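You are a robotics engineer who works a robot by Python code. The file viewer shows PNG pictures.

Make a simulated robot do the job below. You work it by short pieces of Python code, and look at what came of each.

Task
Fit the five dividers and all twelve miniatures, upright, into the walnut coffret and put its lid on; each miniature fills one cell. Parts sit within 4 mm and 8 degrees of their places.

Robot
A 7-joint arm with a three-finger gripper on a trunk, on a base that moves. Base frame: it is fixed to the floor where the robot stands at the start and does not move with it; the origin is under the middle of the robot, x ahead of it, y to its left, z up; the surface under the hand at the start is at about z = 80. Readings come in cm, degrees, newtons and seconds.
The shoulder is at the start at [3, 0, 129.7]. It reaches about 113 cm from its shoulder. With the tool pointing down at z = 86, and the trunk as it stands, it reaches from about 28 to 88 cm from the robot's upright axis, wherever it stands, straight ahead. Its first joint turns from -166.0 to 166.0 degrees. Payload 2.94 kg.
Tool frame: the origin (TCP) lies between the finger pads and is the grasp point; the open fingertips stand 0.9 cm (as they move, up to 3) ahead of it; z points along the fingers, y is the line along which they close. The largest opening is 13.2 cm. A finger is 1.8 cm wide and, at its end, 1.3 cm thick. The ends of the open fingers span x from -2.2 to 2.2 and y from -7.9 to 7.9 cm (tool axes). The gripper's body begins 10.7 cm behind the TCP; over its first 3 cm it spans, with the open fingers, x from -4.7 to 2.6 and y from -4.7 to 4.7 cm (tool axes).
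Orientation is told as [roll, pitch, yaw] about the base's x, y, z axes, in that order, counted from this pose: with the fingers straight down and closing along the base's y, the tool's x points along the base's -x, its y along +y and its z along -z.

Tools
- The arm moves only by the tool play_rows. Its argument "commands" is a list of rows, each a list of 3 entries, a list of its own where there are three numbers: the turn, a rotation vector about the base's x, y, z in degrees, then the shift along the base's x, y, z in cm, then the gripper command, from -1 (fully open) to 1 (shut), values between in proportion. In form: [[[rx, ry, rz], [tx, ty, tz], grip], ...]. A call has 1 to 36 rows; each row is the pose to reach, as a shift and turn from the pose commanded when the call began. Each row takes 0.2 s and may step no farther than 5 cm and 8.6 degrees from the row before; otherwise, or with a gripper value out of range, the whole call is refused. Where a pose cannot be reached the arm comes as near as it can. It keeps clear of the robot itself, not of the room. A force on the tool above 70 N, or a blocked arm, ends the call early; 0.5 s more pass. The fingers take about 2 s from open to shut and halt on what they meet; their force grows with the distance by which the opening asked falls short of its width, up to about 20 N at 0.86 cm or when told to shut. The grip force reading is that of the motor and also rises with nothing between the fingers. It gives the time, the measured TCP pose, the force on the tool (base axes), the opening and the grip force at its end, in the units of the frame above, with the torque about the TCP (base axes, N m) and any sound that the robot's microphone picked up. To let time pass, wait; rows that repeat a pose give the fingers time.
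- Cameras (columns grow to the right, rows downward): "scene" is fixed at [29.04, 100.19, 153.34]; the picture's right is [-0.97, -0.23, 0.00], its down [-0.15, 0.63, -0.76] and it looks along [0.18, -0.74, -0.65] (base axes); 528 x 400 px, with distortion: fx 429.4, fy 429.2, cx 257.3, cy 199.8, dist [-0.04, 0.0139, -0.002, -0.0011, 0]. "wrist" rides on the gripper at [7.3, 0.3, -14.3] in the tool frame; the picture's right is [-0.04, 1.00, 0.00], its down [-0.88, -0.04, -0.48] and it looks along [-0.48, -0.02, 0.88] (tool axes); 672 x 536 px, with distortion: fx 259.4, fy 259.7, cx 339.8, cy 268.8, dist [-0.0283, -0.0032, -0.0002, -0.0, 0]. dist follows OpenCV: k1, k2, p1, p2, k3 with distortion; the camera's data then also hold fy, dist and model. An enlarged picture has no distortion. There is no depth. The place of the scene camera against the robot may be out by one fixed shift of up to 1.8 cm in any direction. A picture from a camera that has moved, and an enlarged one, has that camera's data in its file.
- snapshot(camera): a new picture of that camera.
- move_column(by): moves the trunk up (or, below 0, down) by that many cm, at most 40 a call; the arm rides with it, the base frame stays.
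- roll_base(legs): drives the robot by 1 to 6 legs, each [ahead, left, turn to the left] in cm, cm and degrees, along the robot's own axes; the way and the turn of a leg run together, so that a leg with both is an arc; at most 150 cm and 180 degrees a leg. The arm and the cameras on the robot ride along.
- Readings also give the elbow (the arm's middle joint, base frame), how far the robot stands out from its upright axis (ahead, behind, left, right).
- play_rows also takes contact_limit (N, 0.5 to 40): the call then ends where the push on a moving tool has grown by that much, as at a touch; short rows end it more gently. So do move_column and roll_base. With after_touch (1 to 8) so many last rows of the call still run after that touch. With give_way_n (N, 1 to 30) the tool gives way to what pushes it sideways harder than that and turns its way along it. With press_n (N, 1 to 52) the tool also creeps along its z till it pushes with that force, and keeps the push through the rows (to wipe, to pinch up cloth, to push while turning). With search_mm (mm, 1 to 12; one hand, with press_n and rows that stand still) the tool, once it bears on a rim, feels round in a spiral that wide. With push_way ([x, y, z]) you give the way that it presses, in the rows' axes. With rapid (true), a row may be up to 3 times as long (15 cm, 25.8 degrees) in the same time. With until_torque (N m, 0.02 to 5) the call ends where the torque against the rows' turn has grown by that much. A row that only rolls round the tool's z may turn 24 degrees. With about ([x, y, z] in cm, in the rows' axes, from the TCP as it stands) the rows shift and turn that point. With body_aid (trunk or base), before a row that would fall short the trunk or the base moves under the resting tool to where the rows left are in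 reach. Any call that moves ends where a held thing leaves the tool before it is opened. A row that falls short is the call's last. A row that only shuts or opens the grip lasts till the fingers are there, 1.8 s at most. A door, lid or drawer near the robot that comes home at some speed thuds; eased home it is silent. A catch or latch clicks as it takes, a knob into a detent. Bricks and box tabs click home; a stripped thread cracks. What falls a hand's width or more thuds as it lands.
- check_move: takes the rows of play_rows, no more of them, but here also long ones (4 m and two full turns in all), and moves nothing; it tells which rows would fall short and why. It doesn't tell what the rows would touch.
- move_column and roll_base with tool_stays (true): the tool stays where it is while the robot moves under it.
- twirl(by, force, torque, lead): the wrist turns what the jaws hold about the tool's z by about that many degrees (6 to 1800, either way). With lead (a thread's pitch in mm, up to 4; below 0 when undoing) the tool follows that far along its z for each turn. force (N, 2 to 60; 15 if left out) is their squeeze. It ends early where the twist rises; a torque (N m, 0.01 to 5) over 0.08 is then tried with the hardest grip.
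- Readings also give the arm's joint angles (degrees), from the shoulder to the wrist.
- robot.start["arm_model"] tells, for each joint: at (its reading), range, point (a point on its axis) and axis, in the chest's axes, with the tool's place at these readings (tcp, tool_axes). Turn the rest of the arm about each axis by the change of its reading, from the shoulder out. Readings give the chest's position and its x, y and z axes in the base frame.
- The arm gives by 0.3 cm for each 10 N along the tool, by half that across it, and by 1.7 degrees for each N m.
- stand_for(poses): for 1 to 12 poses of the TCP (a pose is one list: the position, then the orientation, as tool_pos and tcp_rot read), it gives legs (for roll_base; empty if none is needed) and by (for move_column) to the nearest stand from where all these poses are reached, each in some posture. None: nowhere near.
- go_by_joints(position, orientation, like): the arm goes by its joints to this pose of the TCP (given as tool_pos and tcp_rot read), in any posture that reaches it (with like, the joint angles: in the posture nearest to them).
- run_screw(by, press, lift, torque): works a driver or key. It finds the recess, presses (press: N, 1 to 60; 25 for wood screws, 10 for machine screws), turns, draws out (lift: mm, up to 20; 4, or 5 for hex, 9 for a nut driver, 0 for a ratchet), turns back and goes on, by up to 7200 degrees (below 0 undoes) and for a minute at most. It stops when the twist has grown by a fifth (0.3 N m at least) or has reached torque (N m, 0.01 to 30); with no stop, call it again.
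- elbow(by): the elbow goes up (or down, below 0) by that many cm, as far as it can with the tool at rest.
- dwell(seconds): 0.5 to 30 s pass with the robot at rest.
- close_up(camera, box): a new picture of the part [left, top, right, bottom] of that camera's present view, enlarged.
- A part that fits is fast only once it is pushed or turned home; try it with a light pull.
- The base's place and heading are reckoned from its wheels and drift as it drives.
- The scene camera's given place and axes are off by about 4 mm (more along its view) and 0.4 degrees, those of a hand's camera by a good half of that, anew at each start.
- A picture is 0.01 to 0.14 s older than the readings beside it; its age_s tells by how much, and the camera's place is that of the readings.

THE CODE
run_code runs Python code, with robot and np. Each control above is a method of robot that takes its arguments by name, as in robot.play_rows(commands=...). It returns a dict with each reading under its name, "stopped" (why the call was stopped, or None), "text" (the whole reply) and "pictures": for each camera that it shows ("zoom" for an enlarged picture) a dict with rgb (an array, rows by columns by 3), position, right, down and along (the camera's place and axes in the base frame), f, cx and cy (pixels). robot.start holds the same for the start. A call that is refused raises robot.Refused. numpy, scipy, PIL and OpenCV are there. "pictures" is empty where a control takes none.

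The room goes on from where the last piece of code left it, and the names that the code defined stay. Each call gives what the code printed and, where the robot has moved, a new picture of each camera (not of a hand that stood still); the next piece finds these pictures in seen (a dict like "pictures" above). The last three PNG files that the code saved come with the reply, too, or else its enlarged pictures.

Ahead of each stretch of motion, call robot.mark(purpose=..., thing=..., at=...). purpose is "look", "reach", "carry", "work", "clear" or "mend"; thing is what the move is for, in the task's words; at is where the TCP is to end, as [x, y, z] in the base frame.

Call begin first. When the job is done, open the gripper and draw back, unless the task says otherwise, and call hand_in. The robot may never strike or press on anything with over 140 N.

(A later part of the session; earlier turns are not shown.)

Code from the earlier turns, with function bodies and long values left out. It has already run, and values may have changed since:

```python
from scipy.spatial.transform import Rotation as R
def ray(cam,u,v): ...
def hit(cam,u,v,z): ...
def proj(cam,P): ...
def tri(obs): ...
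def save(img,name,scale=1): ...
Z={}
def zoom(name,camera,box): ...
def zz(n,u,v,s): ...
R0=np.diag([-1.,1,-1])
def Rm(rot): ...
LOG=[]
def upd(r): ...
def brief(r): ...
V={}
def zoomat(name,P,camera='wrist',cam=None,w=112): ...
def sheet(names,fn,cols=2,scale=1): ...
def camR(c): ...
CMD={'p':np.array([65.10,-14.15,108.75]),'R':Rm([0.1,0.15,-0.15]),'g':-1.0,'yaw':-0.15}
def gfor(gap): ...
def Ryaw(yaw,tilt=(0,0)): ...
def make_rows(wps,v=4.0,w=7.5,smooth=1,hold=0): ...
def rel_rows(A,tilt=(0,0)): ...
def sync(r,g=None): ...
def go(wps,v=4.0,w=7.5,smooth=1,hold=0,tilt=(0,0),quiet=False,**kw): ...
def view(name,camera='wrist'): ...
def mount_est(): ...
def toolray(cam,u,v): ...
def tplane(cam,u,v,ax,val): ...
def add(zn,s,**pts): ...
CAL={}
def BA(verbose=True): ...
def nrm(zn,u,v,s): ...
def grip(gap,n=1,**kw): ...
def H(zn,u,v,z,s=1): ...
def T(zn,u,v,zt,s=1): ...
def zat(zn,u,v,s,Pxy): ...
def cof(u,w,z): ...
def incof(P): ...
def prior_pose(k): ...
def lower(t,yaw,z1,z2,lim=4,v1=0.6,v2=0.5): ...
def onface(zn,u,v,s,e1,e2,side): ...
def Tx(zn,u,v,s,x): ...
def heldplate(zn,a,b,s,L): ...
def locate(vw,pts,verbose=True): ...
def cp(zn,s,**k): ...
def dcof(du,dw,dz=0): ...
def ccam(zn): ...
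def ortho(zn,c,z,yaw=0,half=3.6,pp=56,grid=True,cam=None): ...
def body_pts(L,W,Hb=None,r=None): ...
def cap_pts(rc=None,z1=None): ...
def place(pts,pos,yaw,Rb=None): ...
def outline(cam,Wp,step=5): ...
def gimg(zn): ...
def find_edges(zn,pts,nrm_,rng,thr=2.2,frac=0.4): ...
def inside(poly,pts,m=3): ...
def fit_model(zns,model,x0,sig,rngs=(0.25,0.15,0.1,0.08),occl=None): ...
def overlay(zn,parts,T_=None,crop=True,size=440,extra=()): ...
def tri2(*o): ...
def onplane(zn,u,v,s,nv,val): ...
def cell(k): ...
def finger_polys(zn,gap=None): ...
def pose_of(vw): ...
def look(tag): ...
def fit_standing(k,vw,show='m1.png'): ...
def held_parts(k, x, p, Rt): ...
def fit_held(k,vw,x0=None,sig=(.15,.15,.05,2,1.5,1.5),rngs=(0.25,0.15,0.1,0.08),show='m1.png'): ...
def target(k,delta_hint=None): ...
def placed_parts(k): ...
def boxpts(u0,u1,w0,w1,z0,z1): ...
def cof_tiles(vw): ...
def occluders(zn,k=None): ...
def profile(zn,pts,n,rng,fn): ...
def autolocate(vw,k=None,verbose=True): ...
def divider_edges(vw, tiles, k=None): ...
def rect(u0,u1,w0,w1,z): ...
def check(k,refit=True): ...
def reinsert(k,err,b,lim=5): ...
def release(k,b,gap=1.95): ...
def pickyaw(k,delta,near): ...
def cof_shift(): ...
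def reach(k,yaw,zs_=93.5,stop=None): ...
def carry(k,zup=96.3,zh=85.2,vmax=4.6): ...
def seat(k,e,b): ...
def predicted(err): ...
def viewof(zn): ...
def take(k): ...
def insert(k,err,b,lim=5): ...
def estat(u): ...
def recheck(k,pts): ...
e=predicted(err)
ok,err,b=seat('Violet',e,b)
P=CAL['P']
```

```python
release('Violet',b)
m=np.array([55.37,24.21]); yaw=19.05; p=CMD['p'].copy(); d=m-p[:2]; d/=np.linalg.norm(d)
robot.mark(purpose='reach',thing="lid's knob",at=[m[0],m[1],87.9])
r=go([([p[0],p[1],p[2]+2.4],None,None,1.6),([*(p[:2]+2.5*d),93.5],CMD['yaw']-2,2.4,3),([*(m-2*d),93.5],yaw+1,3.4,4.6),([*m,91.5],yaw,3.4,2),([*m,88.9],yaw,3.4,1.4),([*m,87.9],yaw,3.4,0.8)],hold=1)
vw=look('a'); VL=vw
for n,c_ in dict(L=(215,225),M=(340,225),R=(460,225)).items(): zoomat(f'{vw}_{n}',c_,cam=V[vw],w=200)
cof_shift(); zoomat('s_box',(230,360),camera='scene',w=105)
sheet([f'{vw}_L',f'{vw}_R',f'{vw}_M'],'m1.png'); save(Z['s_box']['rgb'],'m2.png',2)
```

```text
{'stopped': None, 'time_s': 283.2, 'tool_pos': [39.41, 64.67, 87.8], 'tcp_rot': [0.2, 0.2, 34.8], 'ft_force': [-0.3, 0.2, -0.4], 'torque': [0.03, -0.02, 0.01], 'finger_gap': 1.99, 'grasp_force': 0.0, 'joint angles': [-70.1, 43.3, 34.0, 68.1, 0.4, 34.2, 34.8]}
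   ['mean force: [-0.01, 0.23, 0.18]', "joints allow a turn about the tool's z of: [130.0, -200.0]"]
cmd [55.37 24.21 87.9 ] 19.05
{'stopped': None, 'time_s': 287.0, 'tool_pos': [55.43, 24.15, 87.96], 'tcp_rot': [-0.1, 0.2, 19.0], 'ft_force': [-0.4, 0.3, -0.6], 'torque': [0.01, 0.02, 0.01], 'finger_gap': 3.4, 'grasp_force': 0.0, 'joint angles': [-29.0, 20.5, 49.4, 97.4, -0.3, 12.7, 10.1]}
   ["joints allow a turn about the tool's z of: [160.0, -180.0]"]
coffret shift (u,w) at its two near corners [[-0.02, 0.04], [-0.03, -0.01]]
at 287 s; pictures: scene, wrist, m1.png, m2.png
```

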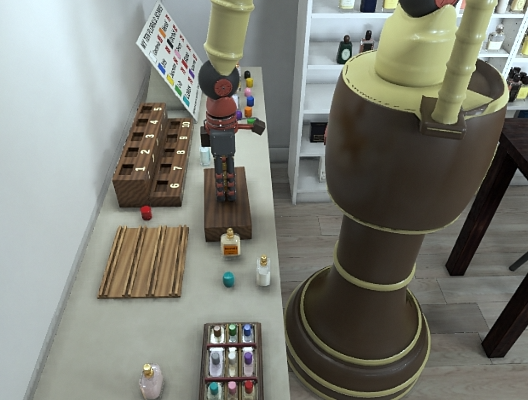

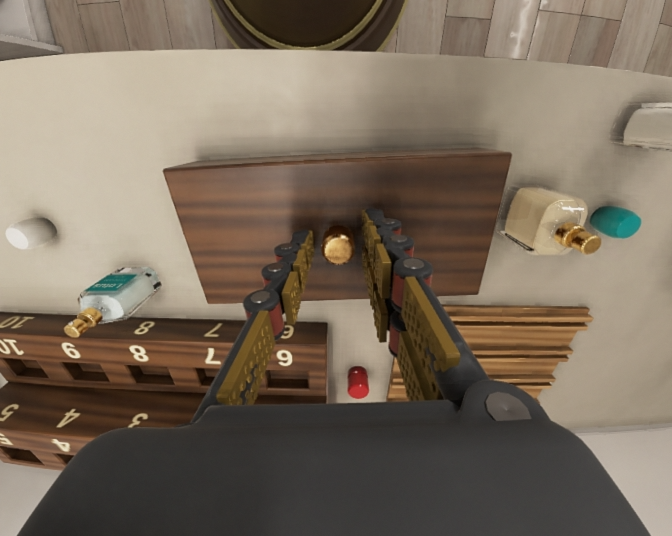

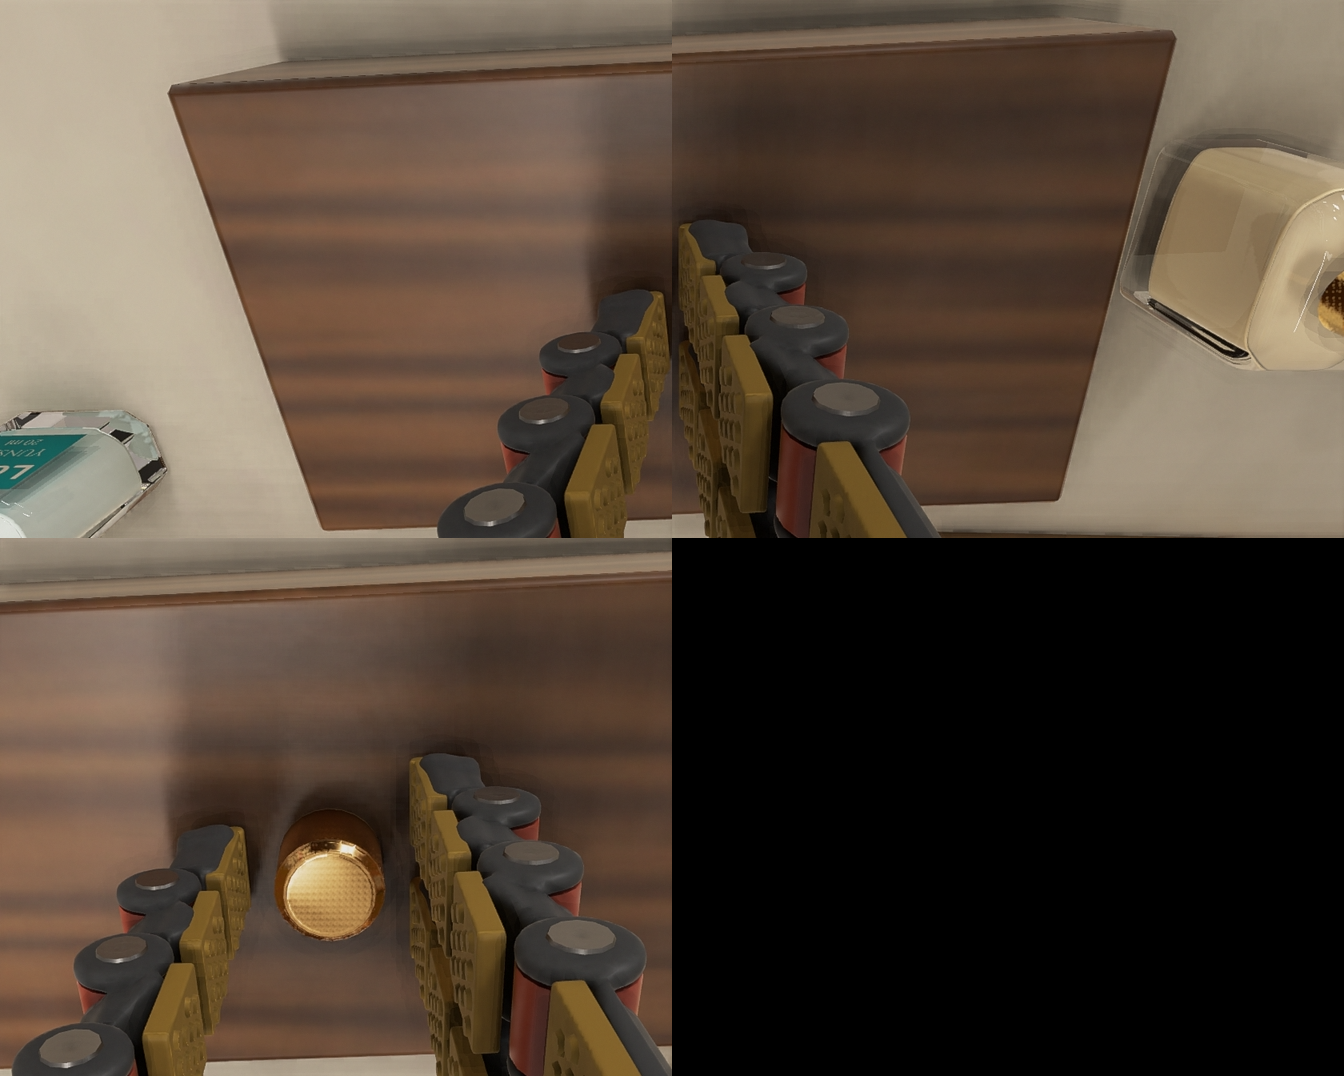

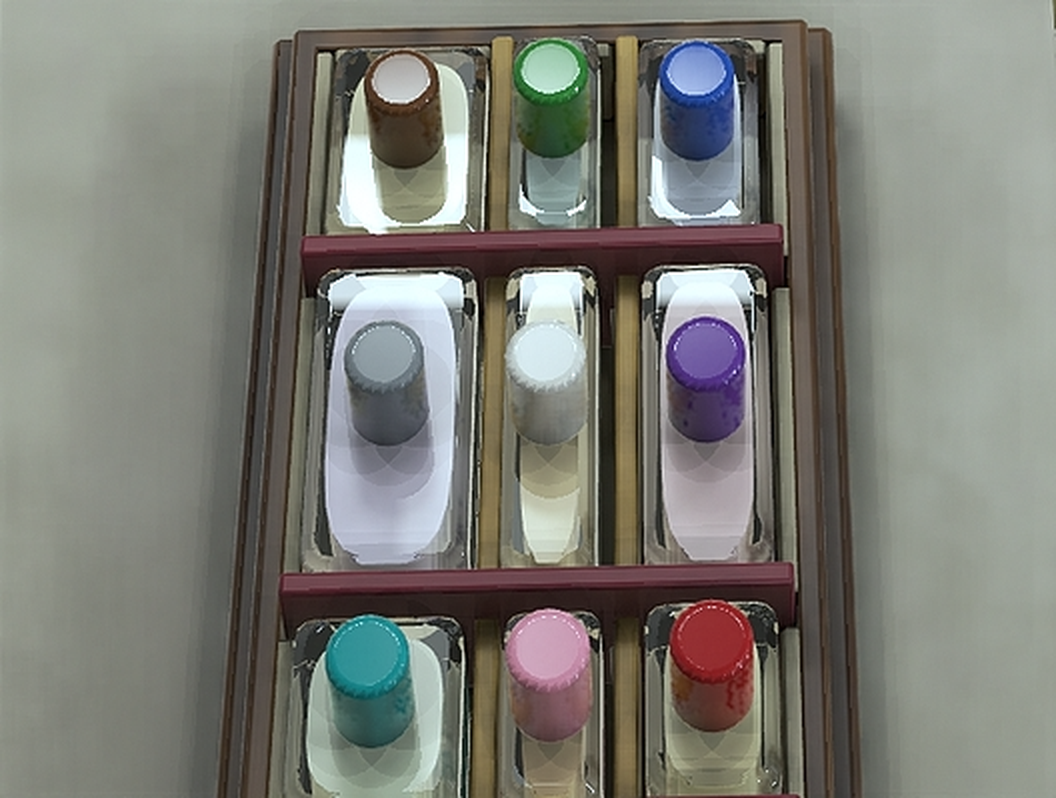

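```python
robot.mark(purpose="reach", thing="lid's knob", at=[55.37,24.21,87.9])
r=grip(0,2)
```

```text
{'stopped': None, 'time_s': 288.2, 'tool_pos': [55.24, 24.22, 87.8], 'tcp_rot': [-0.2, 0.3, 19.1], 'ft_force': [0.4, 0.5, -0.5], 'torque': [-0.01, -0.02, 0.03], 'finger_gap': 2.12, 'grasp_force': 20.7, 'joint angles': [-29.1, 20.5, 49.4, 97.4, -0.4, 12.7, 10.3]}
   ['mean force: [-0.03, 0.15, 0.17]', "joints allow a turn about the tool's z of: [160.0, -180.0]"]
at 288 s; pictures: scene, wrist
```

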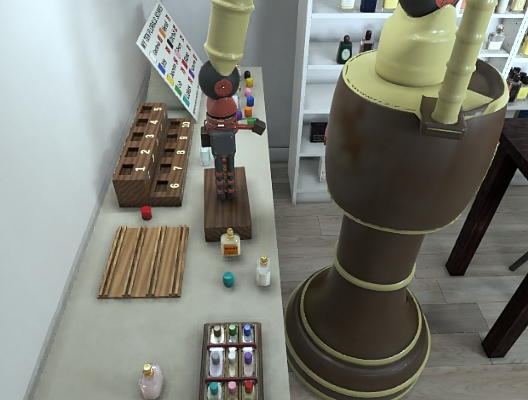

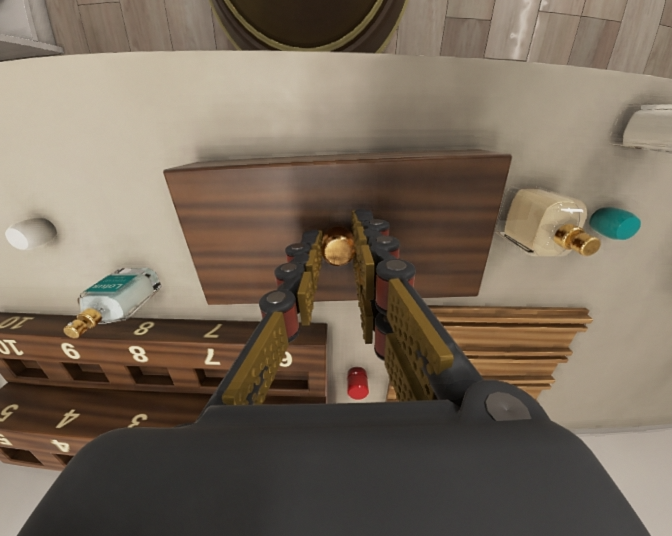

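```python
VG=look('g')
for n,px in dict(a=(170,172),b=(505,160),c=(210,300),d=(478,293)).items():
    zoomat(VG+'_'+n,px,cam=V[VG],w=84)
sheet([VG+'_'+n for n in 'abcd'],'lidc.png',cols=2)
print(Z[VG+'_a']['rgb'].shape, V[VG]['tcp'],V[VG]['rot'])
```

```text
(538, 672, 3) [55.24 24.22 87.8 ] [-0.2  0.3 19.1]
at 288 s; pictures: lidc.png
```

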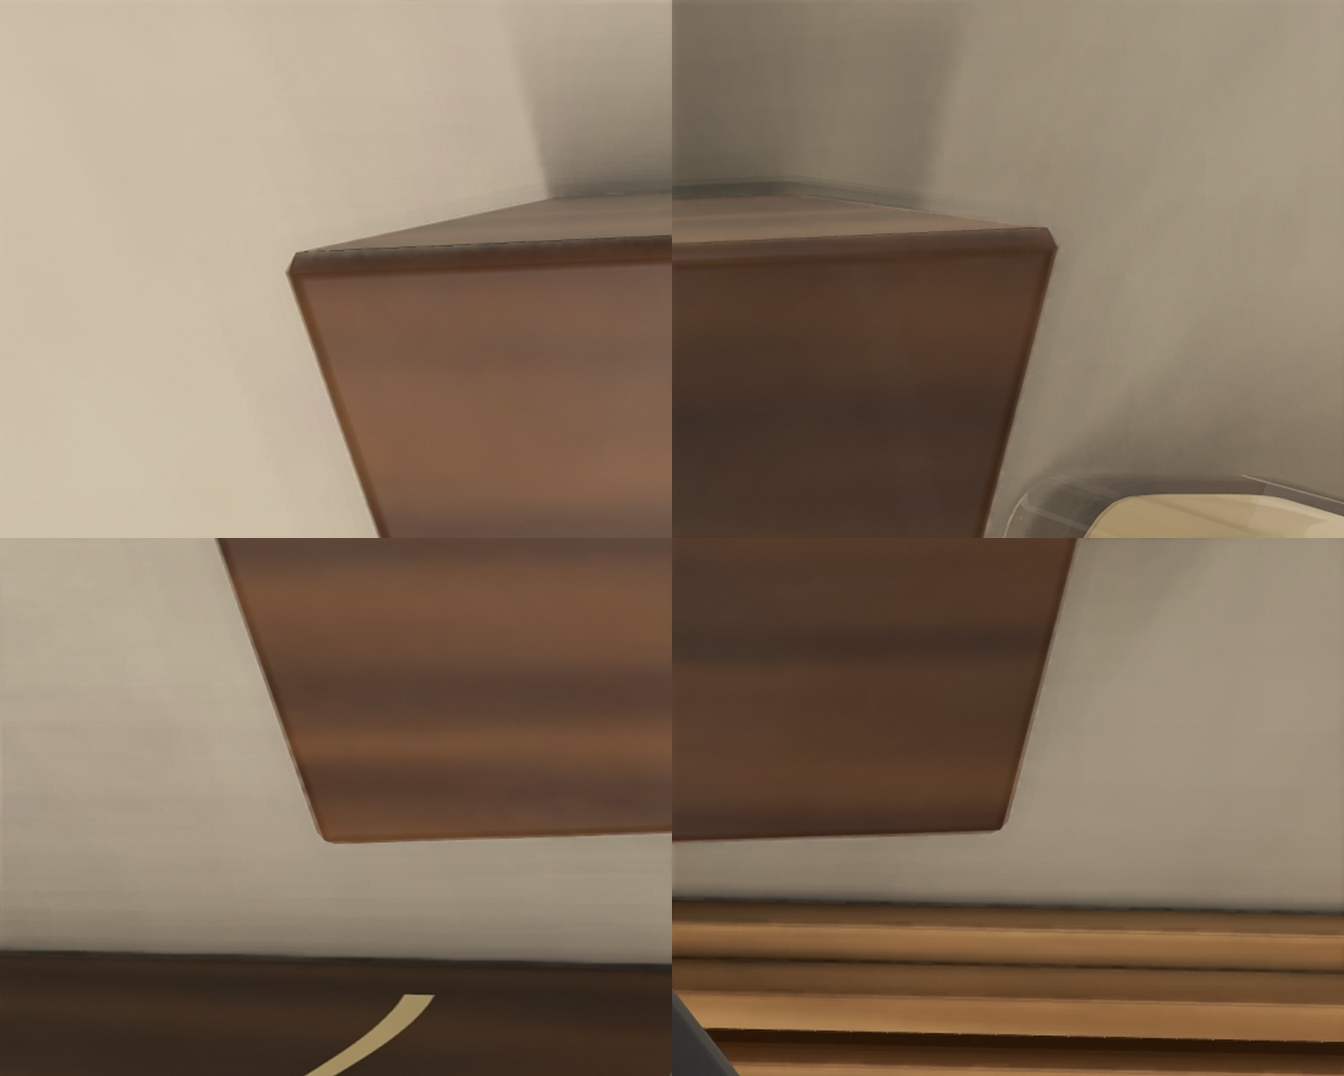

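```python
zt=87.8-84.9
A_=T(VG+'_a',288,272,zt);B_=T(VG+'_b',385,249,zt);C_=T(VG+'_c',324,305,zt);D_=T(VG+'_d',333,291,zt)
print(A_,B_,C_,D_)
print('centre',(A_+B_+C_+D_)/4,'len',np.linalg.norm(A_-B_),np.linalg.norm(C_-D_),'wid',np.linalg.norm(A_-C_),np.linalg.norm(B_-D_))
for a,b in [(A_,B_),(C_,D_)]: print('long edge angle',np.degrees(np.arctan2((b-a)[0],(b-a)[1])))
for a,b in [(C_,A_),(D_,B_)]: print('short edge angle',np.degrees(np.arctan2(-(b-a)[1],(b-a)[0])))
print('side top', T(VG+'_a',296,254,zt+0.15),T(VG+'_b',374,228,zt+0.15))
print('bottom', T(VG+'_a',553,197,87.8-80.17),T(VG+'_b',125,197,87.8-80.17))
tgt=cof(0,0,91.6); print(tgt)
wps=[([55.37,24.21,91.0],19.05,None,1.5),([55.2,24.8,97.0],19.05,None,3.0),([47,50.5,97.8],16.5,None,4.0),([tgt[0],tgt[1]-1.0,97.0],15.2,None,3.5),([tgt[0],tgt[1],95.5],15.2,None,1.5),([tgt[0],tgt[1],92.0],15.2,None,1.2)]
A=make_rows(wps); rows,Rt=rel_rows(A); print(len(rows))
print(robot.check_move(commands=rows)['text'])
```

```text
[  5.15 -10.94   2.9 ] [ 5.13 11.13  2.9 ] [ -5.32 -10.98   2.9 ] [-5.34 11.19  2.9 ]
centre [-0.1  0.1  2.9] len 22.073324417143038 22.17201054874725 wid 10.476945652117776 10.466077485149219
long edge angle -0.06661885898908017
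long edge angle -0.03804879006782111
short edge angle -0.22760324984557742
short edge angle 0.3124675142389972
side top [  5.27 -10.92   3.05] [ 5.27 11.09  3.05]
bottom [  5.24 -11.02   7.63] [ 5.2  11.24  7.63]
[41.5 67.8 91.6]
21
every row is in reach
at 288 s; pictures: scene, wrist
```

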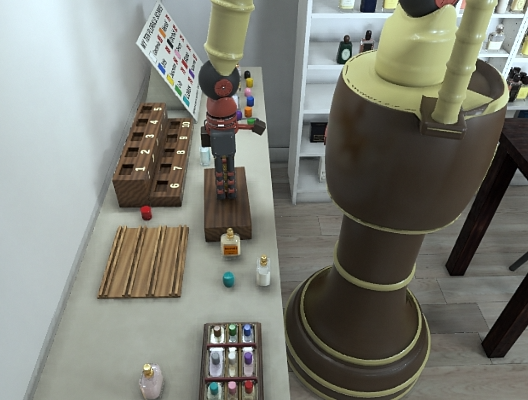

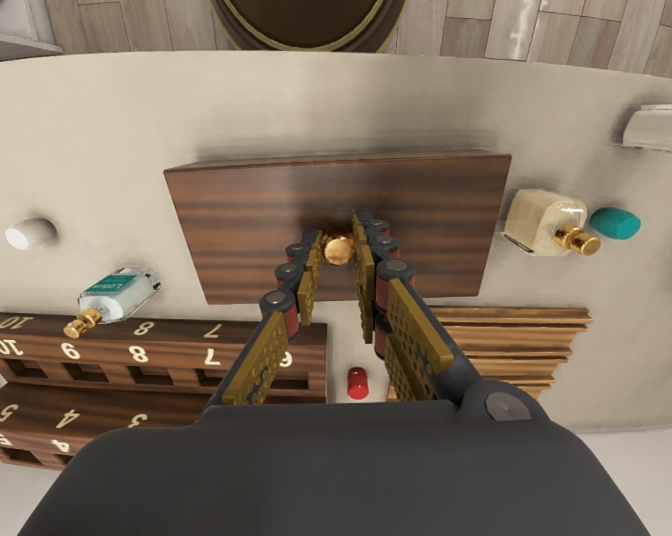

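```python
robot.mark(purpose="carry", thing="lid", at=[41.5,67.8,90.1])
r=go([([55.37,24.21,89.5],19.05,None,0.8),([55.37,24.21,96.0],19.05,None,2.5),([55.0,25.3,98.2],18.9,None,2.5)])
VH=look('h')
for n,px in dict(a=(170,172),b=(505,160),c=(210,300),d=(478,293)).items():
    zoomat(VH+'_'+n,px,cam=V[VH],w=84)
sheet([VH+'_'+n for n in 'abcd'],'lidc.png',cols=2)
```

```text
cmd [55.  25.3 98.2] 18.9
{'stopped': None, 'time_s': 290.1, 'tool_pos': [54.87, 25.4, 98.39], 'tcp_rot': [-0.2, 0.2, 19.0], 'ft_force': [-0.6, -0.2, -1.7], 'torque': [0.02, 0.0, -0.04], 'finger_gap': 2.12, 'grasp_force': 20.0, 'joint angles': [-30.7, 8.9, 44.0, 104.4, -0.3, 22.7, 11.8]}
   ["joints allow a turn about the tool's z of: [160.0, -180.0]"]
at 290 s; pictures: scene, wrist, lidc.png
```

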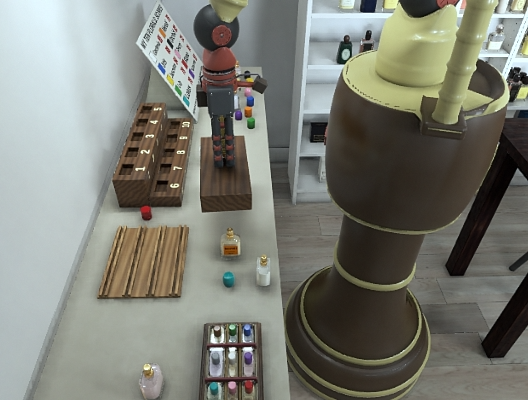

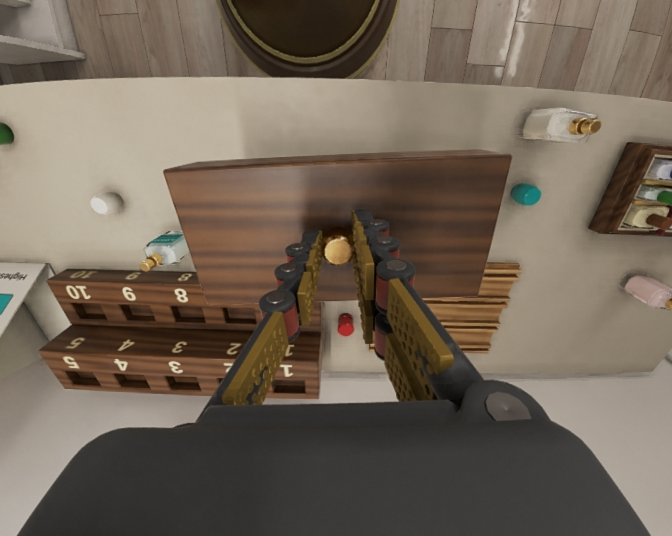

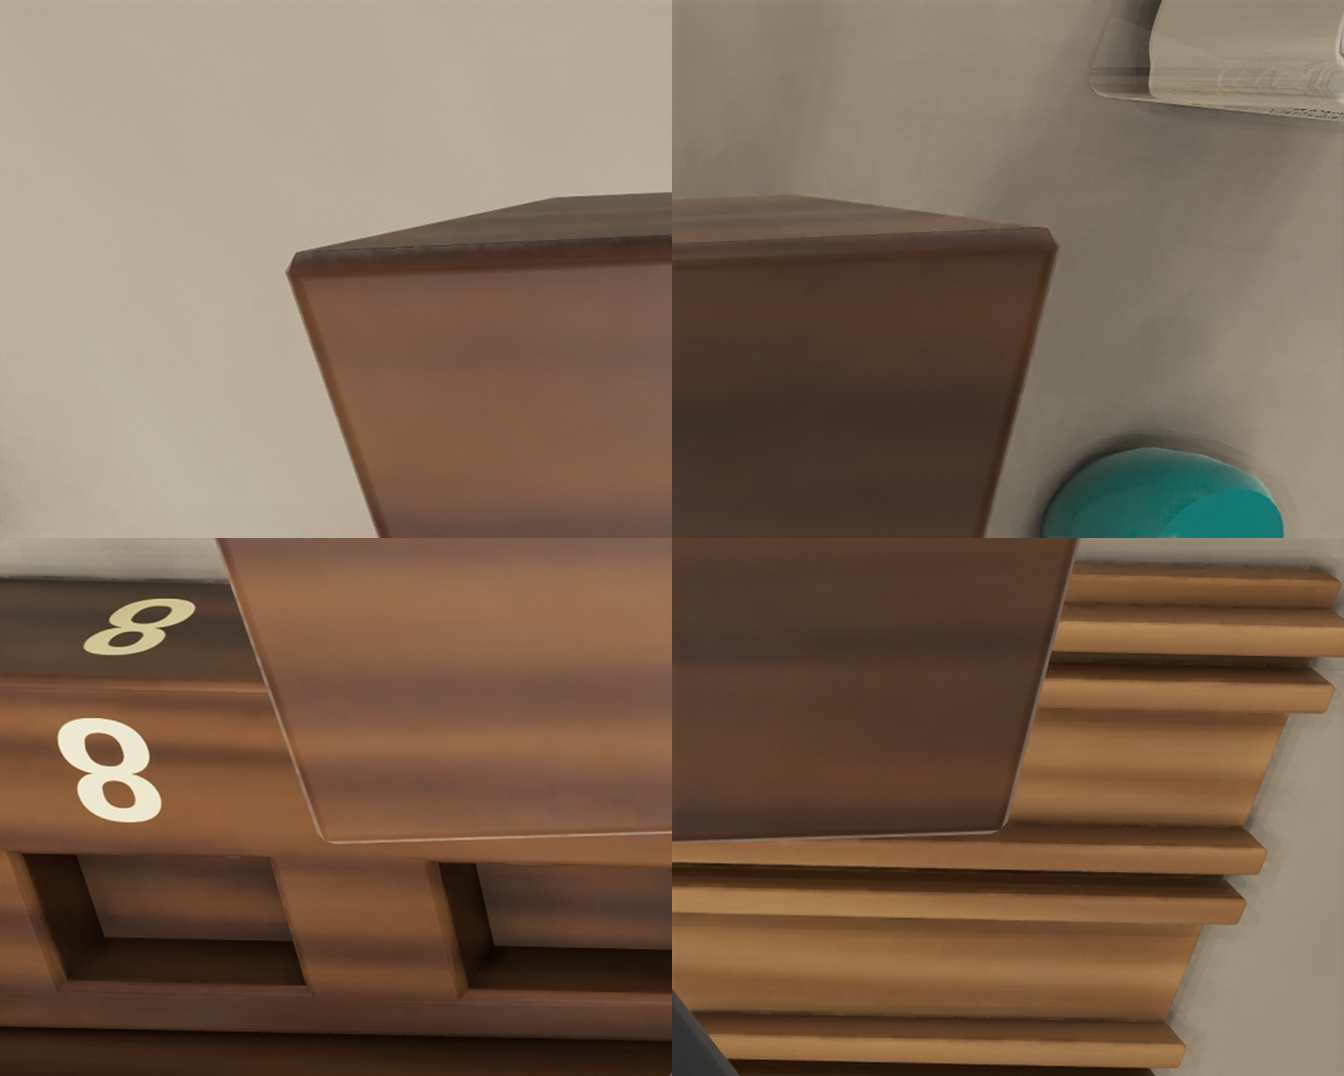

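```python
tg=cof(-0.17,-0.02,0)[:2]; YW=15.25
robot.mark(purpose="carry", thing="lid", at=[float(tg[0]),float(tg[1]),90.1])
r=go([([50.5,39.5,98.6],17.7,None,3.6),([43.3,62.0,98.5],15.6,None,4.0),([tg[0],tg[1],97.6],YW,None,2.2),([tg[0],tg[1],94.9],YW,None,0.9)])
VK=look('k')
for n,px in dict(a=(215,165),b=(470,152),m=(340,158)).items():
    zoomat(VK+'_'+n,px,cam=V[VK],w=112)
zoomat(VK+'_s',(232,345),camera='scene',w=140)
sheet([VK+'_'+n for n in 'abms'],'lidc.png',cols=2)
```

```text
cmd [41.53 67.63 94.9 ] 15.25
{'stopped': None, 'time_s': 293.9, 'tool_pos': [41.56, 67.67, 94.97], 'tcp_rot': [0.0, -0.1, 15.3], 'ft_force': [-0.6, 0.3, -1.8], 'torque': [-0.01, -0.01, 0.0], 'finger_gap': 2.12, 'grasp_force': 19.5, 'joint angles': [-69.5, 41.2, 29.7, 66.4, -0.2, 42.3, 54.2]}
   ["joints allow a turn about the tool's z of: [110.0, -220.0]"]
at 294 s; pictures: scene, wrist, lidc.png
```

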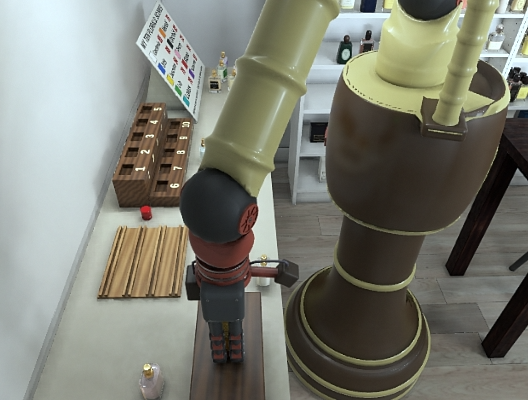

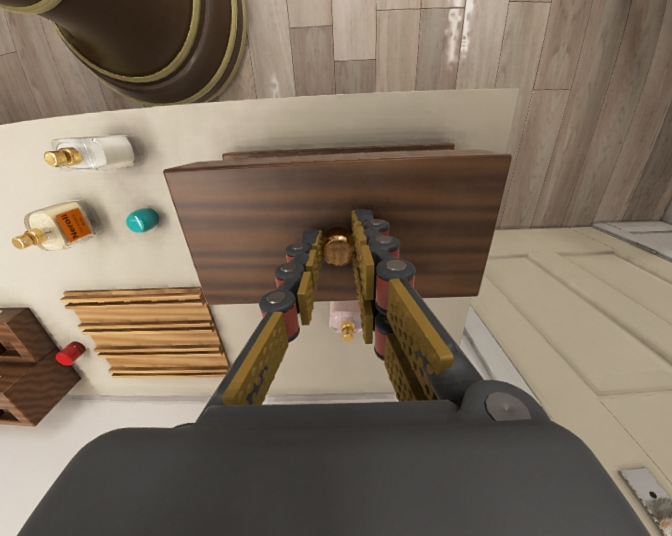

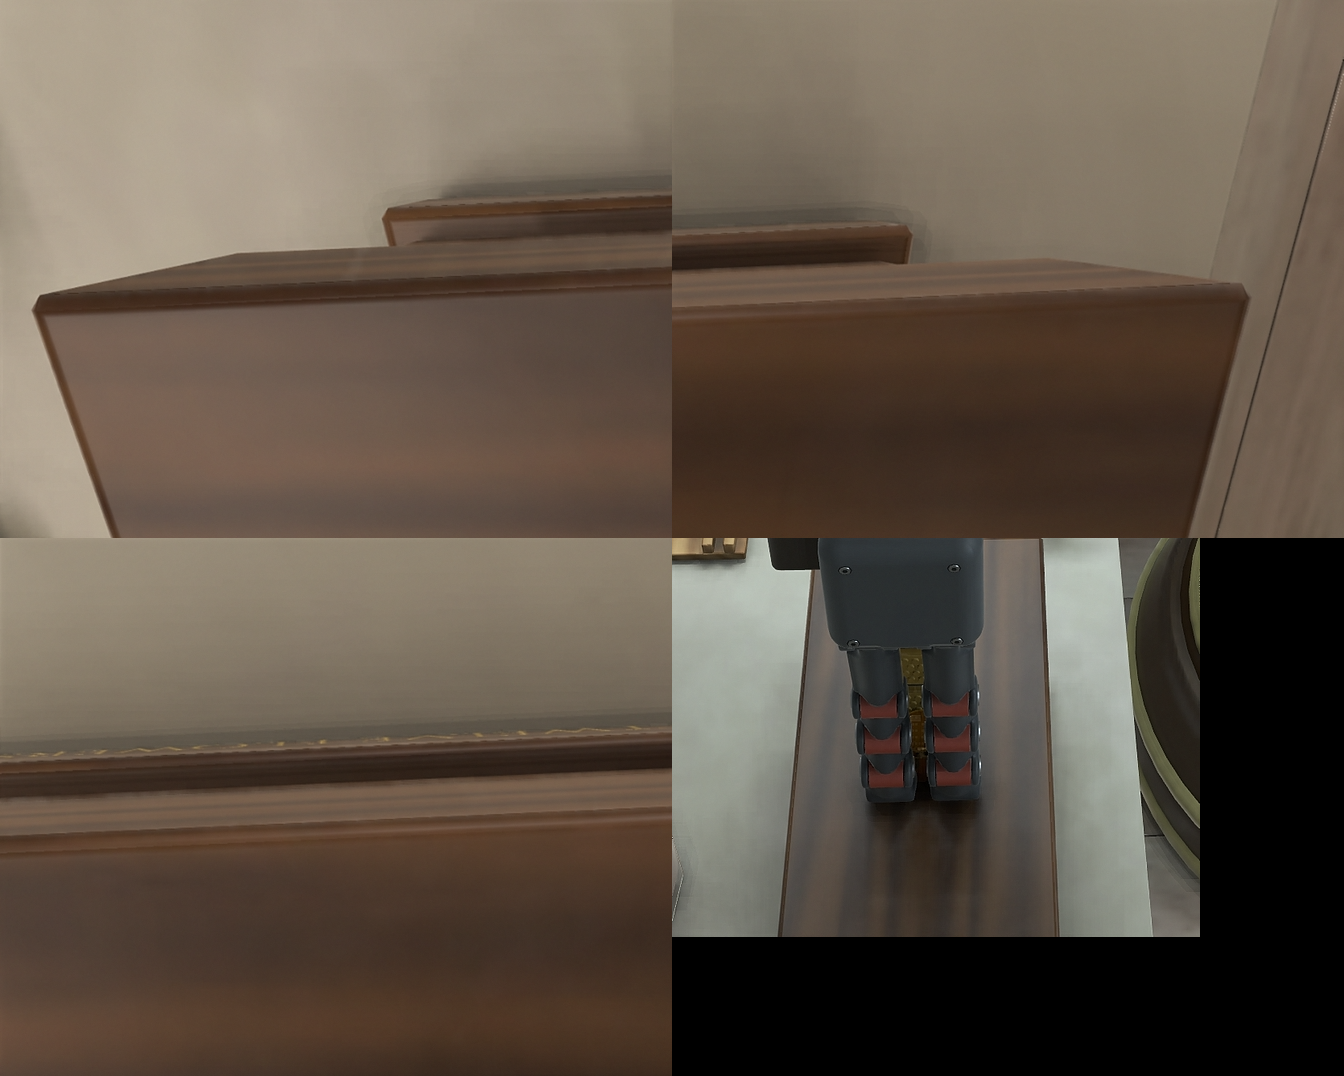

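```python
p,Rt=prior_pose(VK); print(p,incof(p),R.from_matrix(Rt@R0.T).as_euler('xyz',degrees=True))
zs=p[2]-82.4
print('shoulder', T(VK+'_a',383,218,zs),T(VK+'_b',239,232,zs), '| outer',T(VK+'_a',389,209,zs+0.12),T(VK+'_b',234,224,zs+0.12))
print('lid top', T(VK+'_a',33,310,2.9),T(VK+'_b',578,298,2.9),'| outer',T(VK+'_a',40,296,3.05),T(VK+'_b',570,283,3.05))
print('lid bottom', T(VK+'_a',238,254,7.63),T(VK+'_b',374,259,7.63))
print('cof bottom', T(VK+'_a',440,198,p[2]-80.17))
for n,px in dict(a=(226,156),b=(450,148)).items():
    zoomat(VK+'_z'+n,px,cam=V[VK],w=56)
sheet([VK+'_za',VK+'_zb'],'lidc.png',cols=2)
```

```text
[41.53 67.63 94.97] [-0.18 -0.02 94.97] [-0.07 -0.05 15.27]
shoulder [  5.26 -11.    12.57] [ 5.29 11.25 12.57] | outer [  5.38 -10.91  12.69] [ 5.41 11.2  12.69]
lid top [  5.16 -10.95   2.9 ] [ 5.14 11.13  2.9 ] | outer [  5.28 -10.91   3.05] [ 5.28 11.09  3.05]
lid bottom [  5.23 -10.99   7.63] [ 5.21 11.16  7.63]
cof bottom [  5.39 -10.84  14.8 ]
at 294 s; pictures: lidc.png
```

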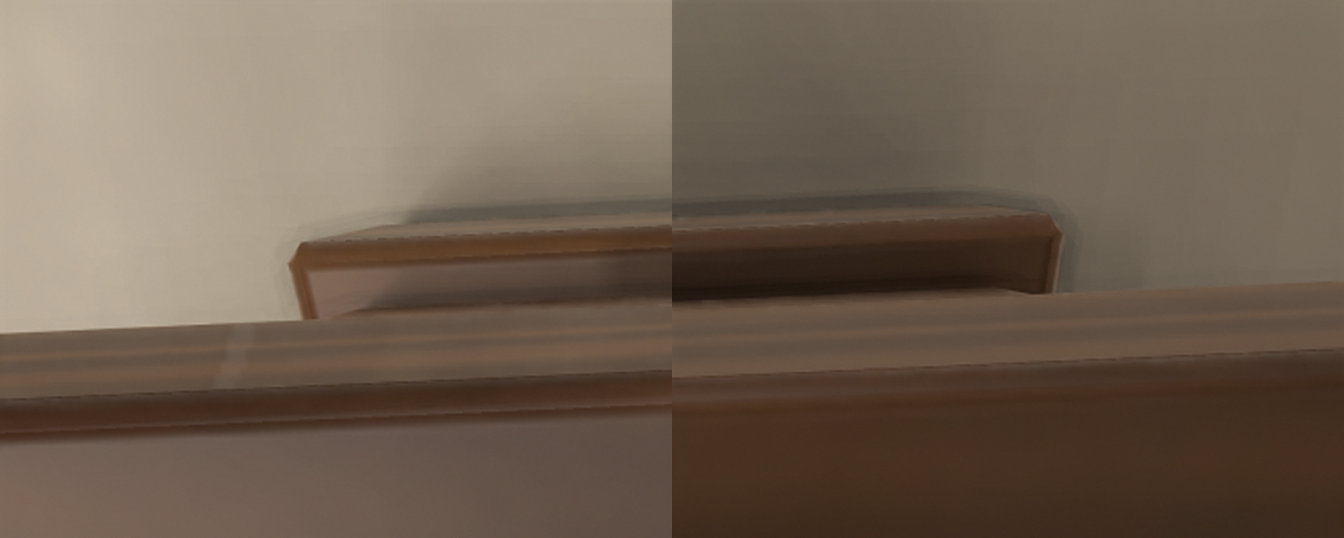

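```python
print('lip base',T(VK+'_za',345,314,zs),T(VK+'_zb',358,292,zs))
print('sh',T(VK+'_za',289,264,zs+0.12),T(VK+'_zb',391,234,zs+0.12),T(VK+'_za',301,243,zs+0.12),T(VK+'_zb',378,215,zs+0.12))
tg=cof(-0.17,0.06,0)[:2]
r=lower(tg,YW,93.4,91.6,lim=4,v1=0.5,v2=0.45)
VK2=look('k')
for n,px in dict(a=(205,162),b=(470,152),m=(340,158)).items():
    zoomat(VK2+'_'+n,px,cam=V[VK2],w=84)
zoomat(VK2+'_s',(232,350),camera='scene',w=140)
sheet([VK2+'_'+n for n in 'abms'],'lidc.png',cols=2)
p,Rt=prior_pose(VK2); print(p,incof(p),R.from_matrix(Rt@R0.T).as_euler('xyz',degrees=True))
```

```text
lip base [  4.86 -10.65  12.57] [ 4.83 11.1  12.57]
sh [  5.25 -11.07  12.69] [ 5.24 11.34 12.69] [  5.4  -10.93  12.69] [ 5.39 11.21 12.69]
cmd [41.6  67.66 91.6 ] 15.25
{'stopped': None, 'time_s': 296.2, 'tool_pos': [41.47, 67.56, 91.48], 'tcp_rot': [0.0, -0.1, 15.3], 'ft_force': [-0.2, 0.0, -2.1], 'torque': [0.0, 0.03, -0.02], 'finger_gap': 2.12, 'grasp_force': 19.5, 'joint angles': [-69.4, 44.1, 30.3, 65.0, -0.2, 40.2, 54.2]}
   ["joints allow a turn about the tool's z of: [110.0, -220.0]"]
[41.54 67.59 91.58] [-0.22 -0.02 91.58] [-0.03 -0.09 15.29]
at 296 s; pictures: scene, wrist, lidc.png
```

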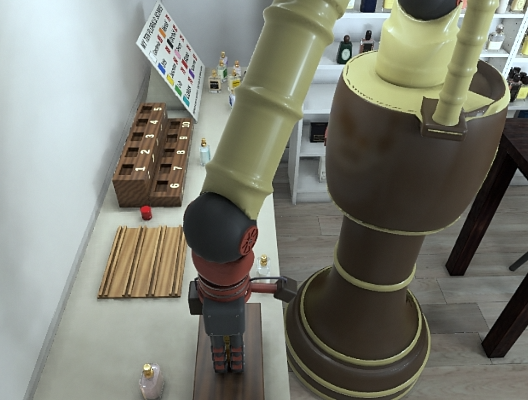

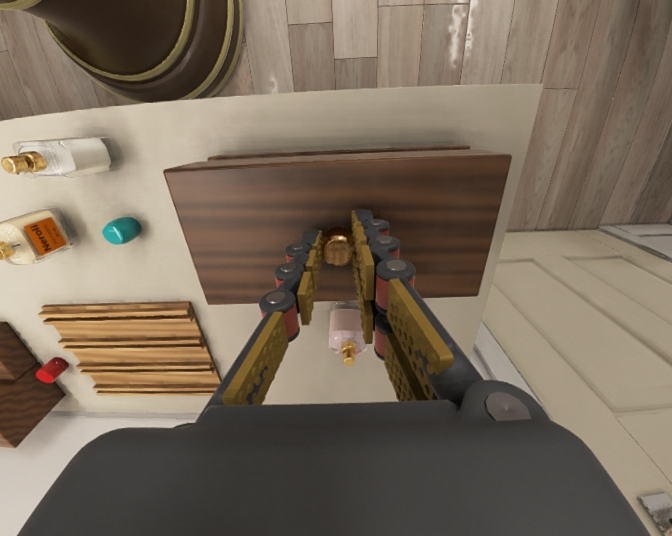

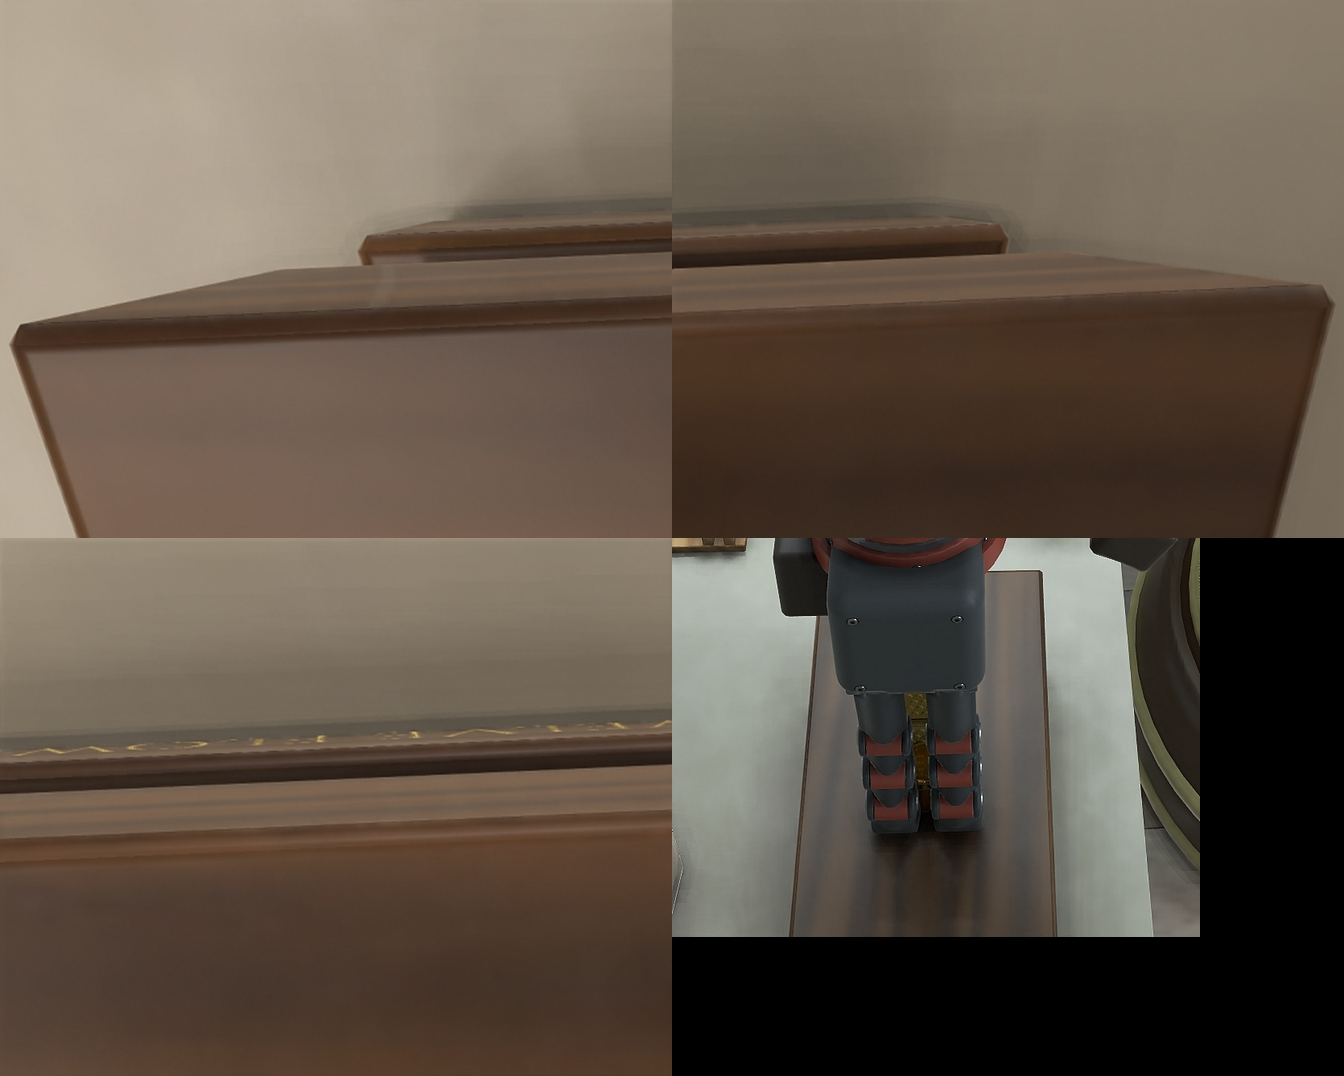

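```python
zs=p[2]-82.4
print('shoulder', T(VK2+'_a',359,251,zs+0.12),T(VK2+'_b',336,239,zs+0.12), '| outer',T(VK2+'_a',367,236,zs+0.12),T(VK2+'_b',328,224,zs+0.12))
print('lid top', T(VK2+'_a',11,343,3.02),T(VK2+'_b',659,307,3.02),'| outer',T(VK2+'_a',20,325,3.02),T(VK2+'_b',650,286,3.02))
print('lid bottom', T(VK2+'_a',280,270,7.63),T(VK2+'_b',398,253,7.63))
print('cof bottom', T(VK2+'_a',437,221,p[2]-80.17),T(VK2+'_b',268,216,p[2]-80.17))
print(dcof(1,0),dcof(0,1),Rt)
for l in LOG[-14:]:
    print(incof(l[0]),round(l[1],2),(incof(np.array(l[2]))-incof(l[0])),l[3])
```

```text
shoulder [  5.25 -10.94   9.3 ] [ 5.23 11.34  9.3 ] | outer [  5.4  -10.81   9.3 ] [ 5.39 11.23  9.3 ]
lid top [  5.15 -11.02   3.02] [ 5.11 11.2   3.02] | outer [  5.29 -10.89   3.02] [ 5.27 11.08  3.02]
lid bottom [  5.23 -11.01   7.63] [ 5.21 11.23  7.63]
cof bottom [  5.38 -10.93  11.41] [ 5.35 11.46 11.41]
[-0.27  0.96  0.  ] [0.96 0.27 0.  ] [[-0.96 -0.26  0.  ]
 [-0.26  0.96 -0.  ]
 [-0.   -0.   -1.  ]]
[-7.83 -2.82 87.58] 34.4 [0. 0. 0.] [0.0, -0.1, 34.4]
[-91.     6.35  86.65] -58.42 [-0.16 -0.01 -0.21] [0.1, 0.1, -58.2]
[-7.81  2.51 91.56] -6.9 [-0.09 -0.02  0.07] [-0.2, -0.2, -6.9]
[-7.9   2.4  87.45] -6.9 [0. 0. 0.] [-0.2, -0.2, -6.9]
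[-97.07   7.37  86.65] -55.06 [ 0.06 -0.08  0.18] [-0.2, 0.2, -54.9]
[ 7.11 -2.87 91.72] 36.45 [-0.02  0.11  0.01] [-0.1, 0.1, 36.3]
[ 7.23 -2.86 87.73] 36.3 [0. 0. 0.] [-0.1, 0.1, 36.3]
[-103.53    3.93   86.65] -72.55 [ 0.02 -0.14  0.01] [0.0, 0.1, -72.4]
[-2.47 -2.83 91.72] 34.47 [-0.06  0.04 -0.02] [-0.2, 0.2, 34.4]
[-2.3  -2.73 87.67] 34.8 [0. 0. 0.] [0.2, 0.1, 34.8]
[-45.71   1.75  87.9 ] 19.05 [-0.07  0.04  0.06] [-0.1, 0.2, 19.0]
[-44.56   1.69  98.2 ] 18.9 [ 0.13 -0.1   0.19] [-0.2, 0.2, 19.0]
[-0.17 -0.02 94.9 ] 15.25 [0.03 0.04 0.07] [0.0, -0.1, 15.3]
[-0.17  0.06 91.6 ] 15.25 [-0.06 -0.15 -0.12] [0.0, -0.1, 15.3]
at 296 s; pictures: none, as the robot has not moved
```

```python
tg=cof(-0.09,-0.14,0)[:2]
r=go([([tg[0],tg[1],91.5],YW,None,0.15),([tg[0],tg[1],91.3],YW,None,0.15)],contact_limit=4)
def lidlook(tag='k'):
    vw=look(tag)
    for n,px in dict(a=(205,162),b=(470,152),m=(340,158)).items():
        zoomat(vw+'_'+n,px,cam=V[vw],w=84)
    zoomat(vw+'_s',(232,350),camera='scene',w=140)
    sheet([vw+'_'+n for n in 'abms'],'lidc.png',cols=2)
    p,Rt=prior_pose(vw); print(p,incof(p),R.from_matrix(Rt@R0.T).as_euler('xyz',degrees=True))
    return vw,p
VK3,p=lidlook()
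```

```text
cmd [41.39 67.68 91.3 ] 15.25
{'stopped': None, 'time_s': 297.2, 'tool_pos': [41.29, 67.59, 91.28], 'tcp_rot': [0.0, -0.1, 15.3], 'ft_force': [0.2, -0.8, -1.6], 'torque': [-0.03, 0.02, -0.01], 'finger_gap': 2.12, 'grasp_force': 20.2, 'joint angles': [-69.6, 44.4, 30.3, 64.9, -0.2, 40.0, 54.3]}
   ["joints allow a turn about the tool's z of: [110.0, -220.0]"]
[41.26 67.57 91.39] [-0.16 -0.29 91.39] [-0.05 -0.1  15.31]
at 297 s; pictures: scene, wrist, lidc.png
```

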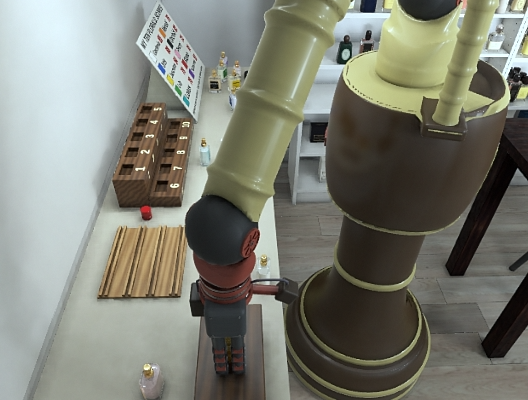

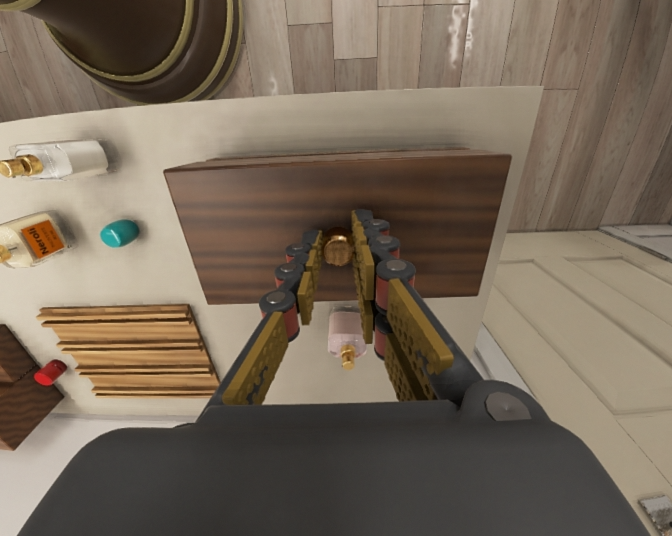

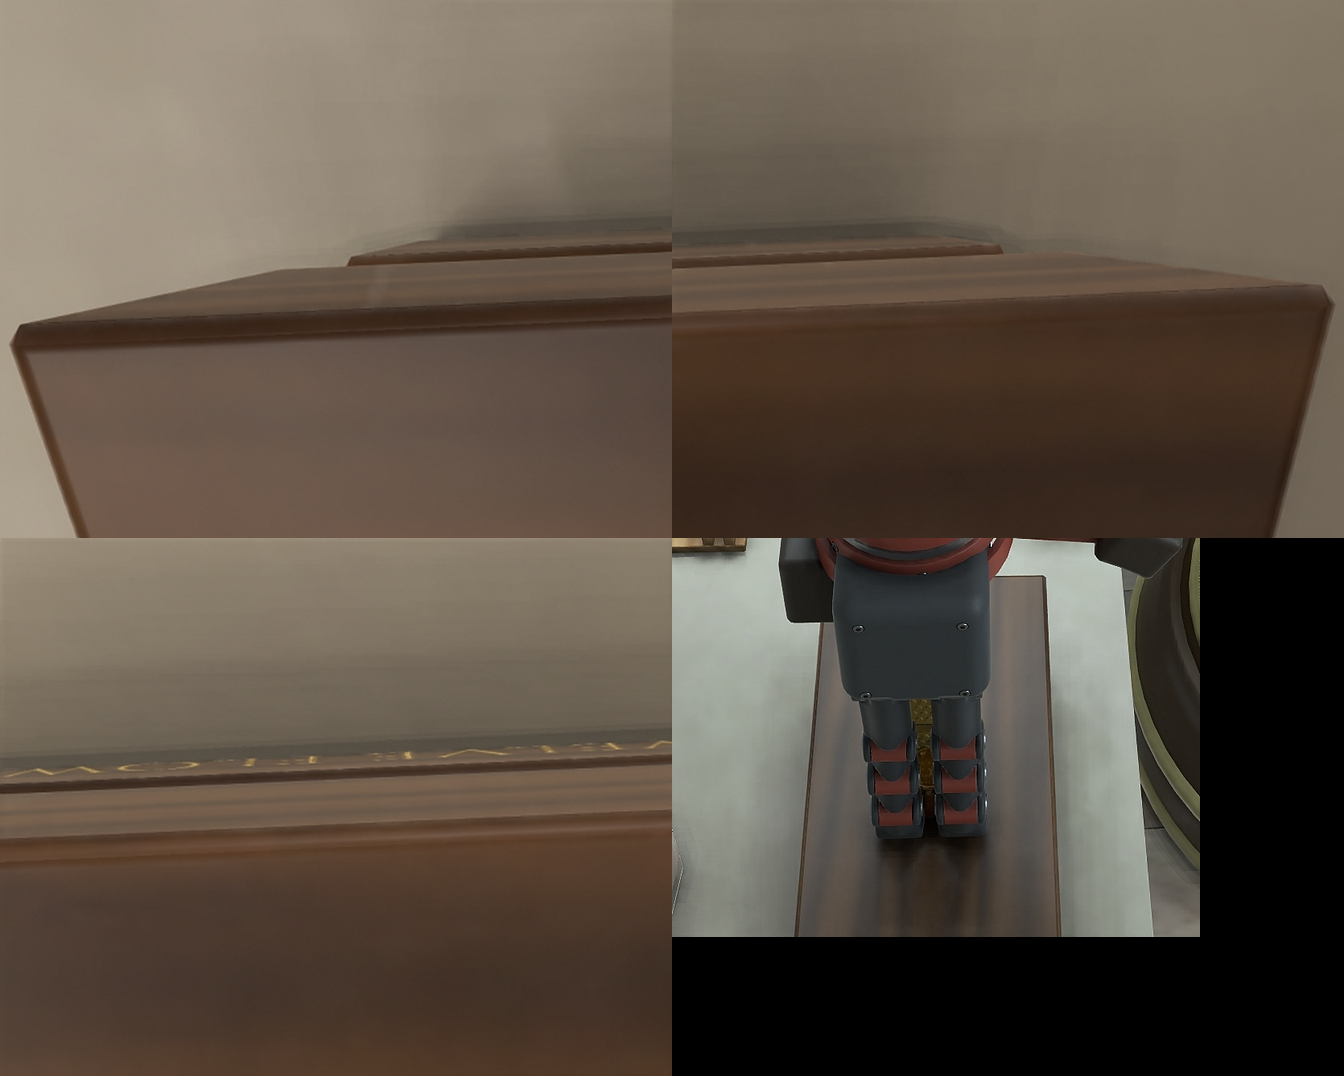

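```python
zs=91.32-82.4
print('outer',T(VK3+'_a',352,256,zs+0.12),T(VK3+'_b',325,244,zs+0.12))
print('lid top outer',T(VK3+'_a',20,325,3.02),T(VK3+'_b',650,286,3.02))
print('lid bottom', T(VK3+'_a',280,270,7.63),T(VK3+'_b',398,253,7.63))
print('cof bottom', T(VK3+'_a',420,241,91.32-80.17),T(VK3+'_b',268,235,91.32-80.17))
```

```text
outer [  5.23 -10.91   9.04] [ 5.21 11.11  9.04]
lid top outer [  5.29 -10.89   3.02] [ 5.27 11.08  3.02]
lid bottom [  5.23 -11.01   7.63] [ 5.21 11.23  7.63]
cof bottom [  5.19 -11.08  11.15] [ 5.16 11.38 11.15]
at 297 s; pictures: none, as the robot has not moved
```

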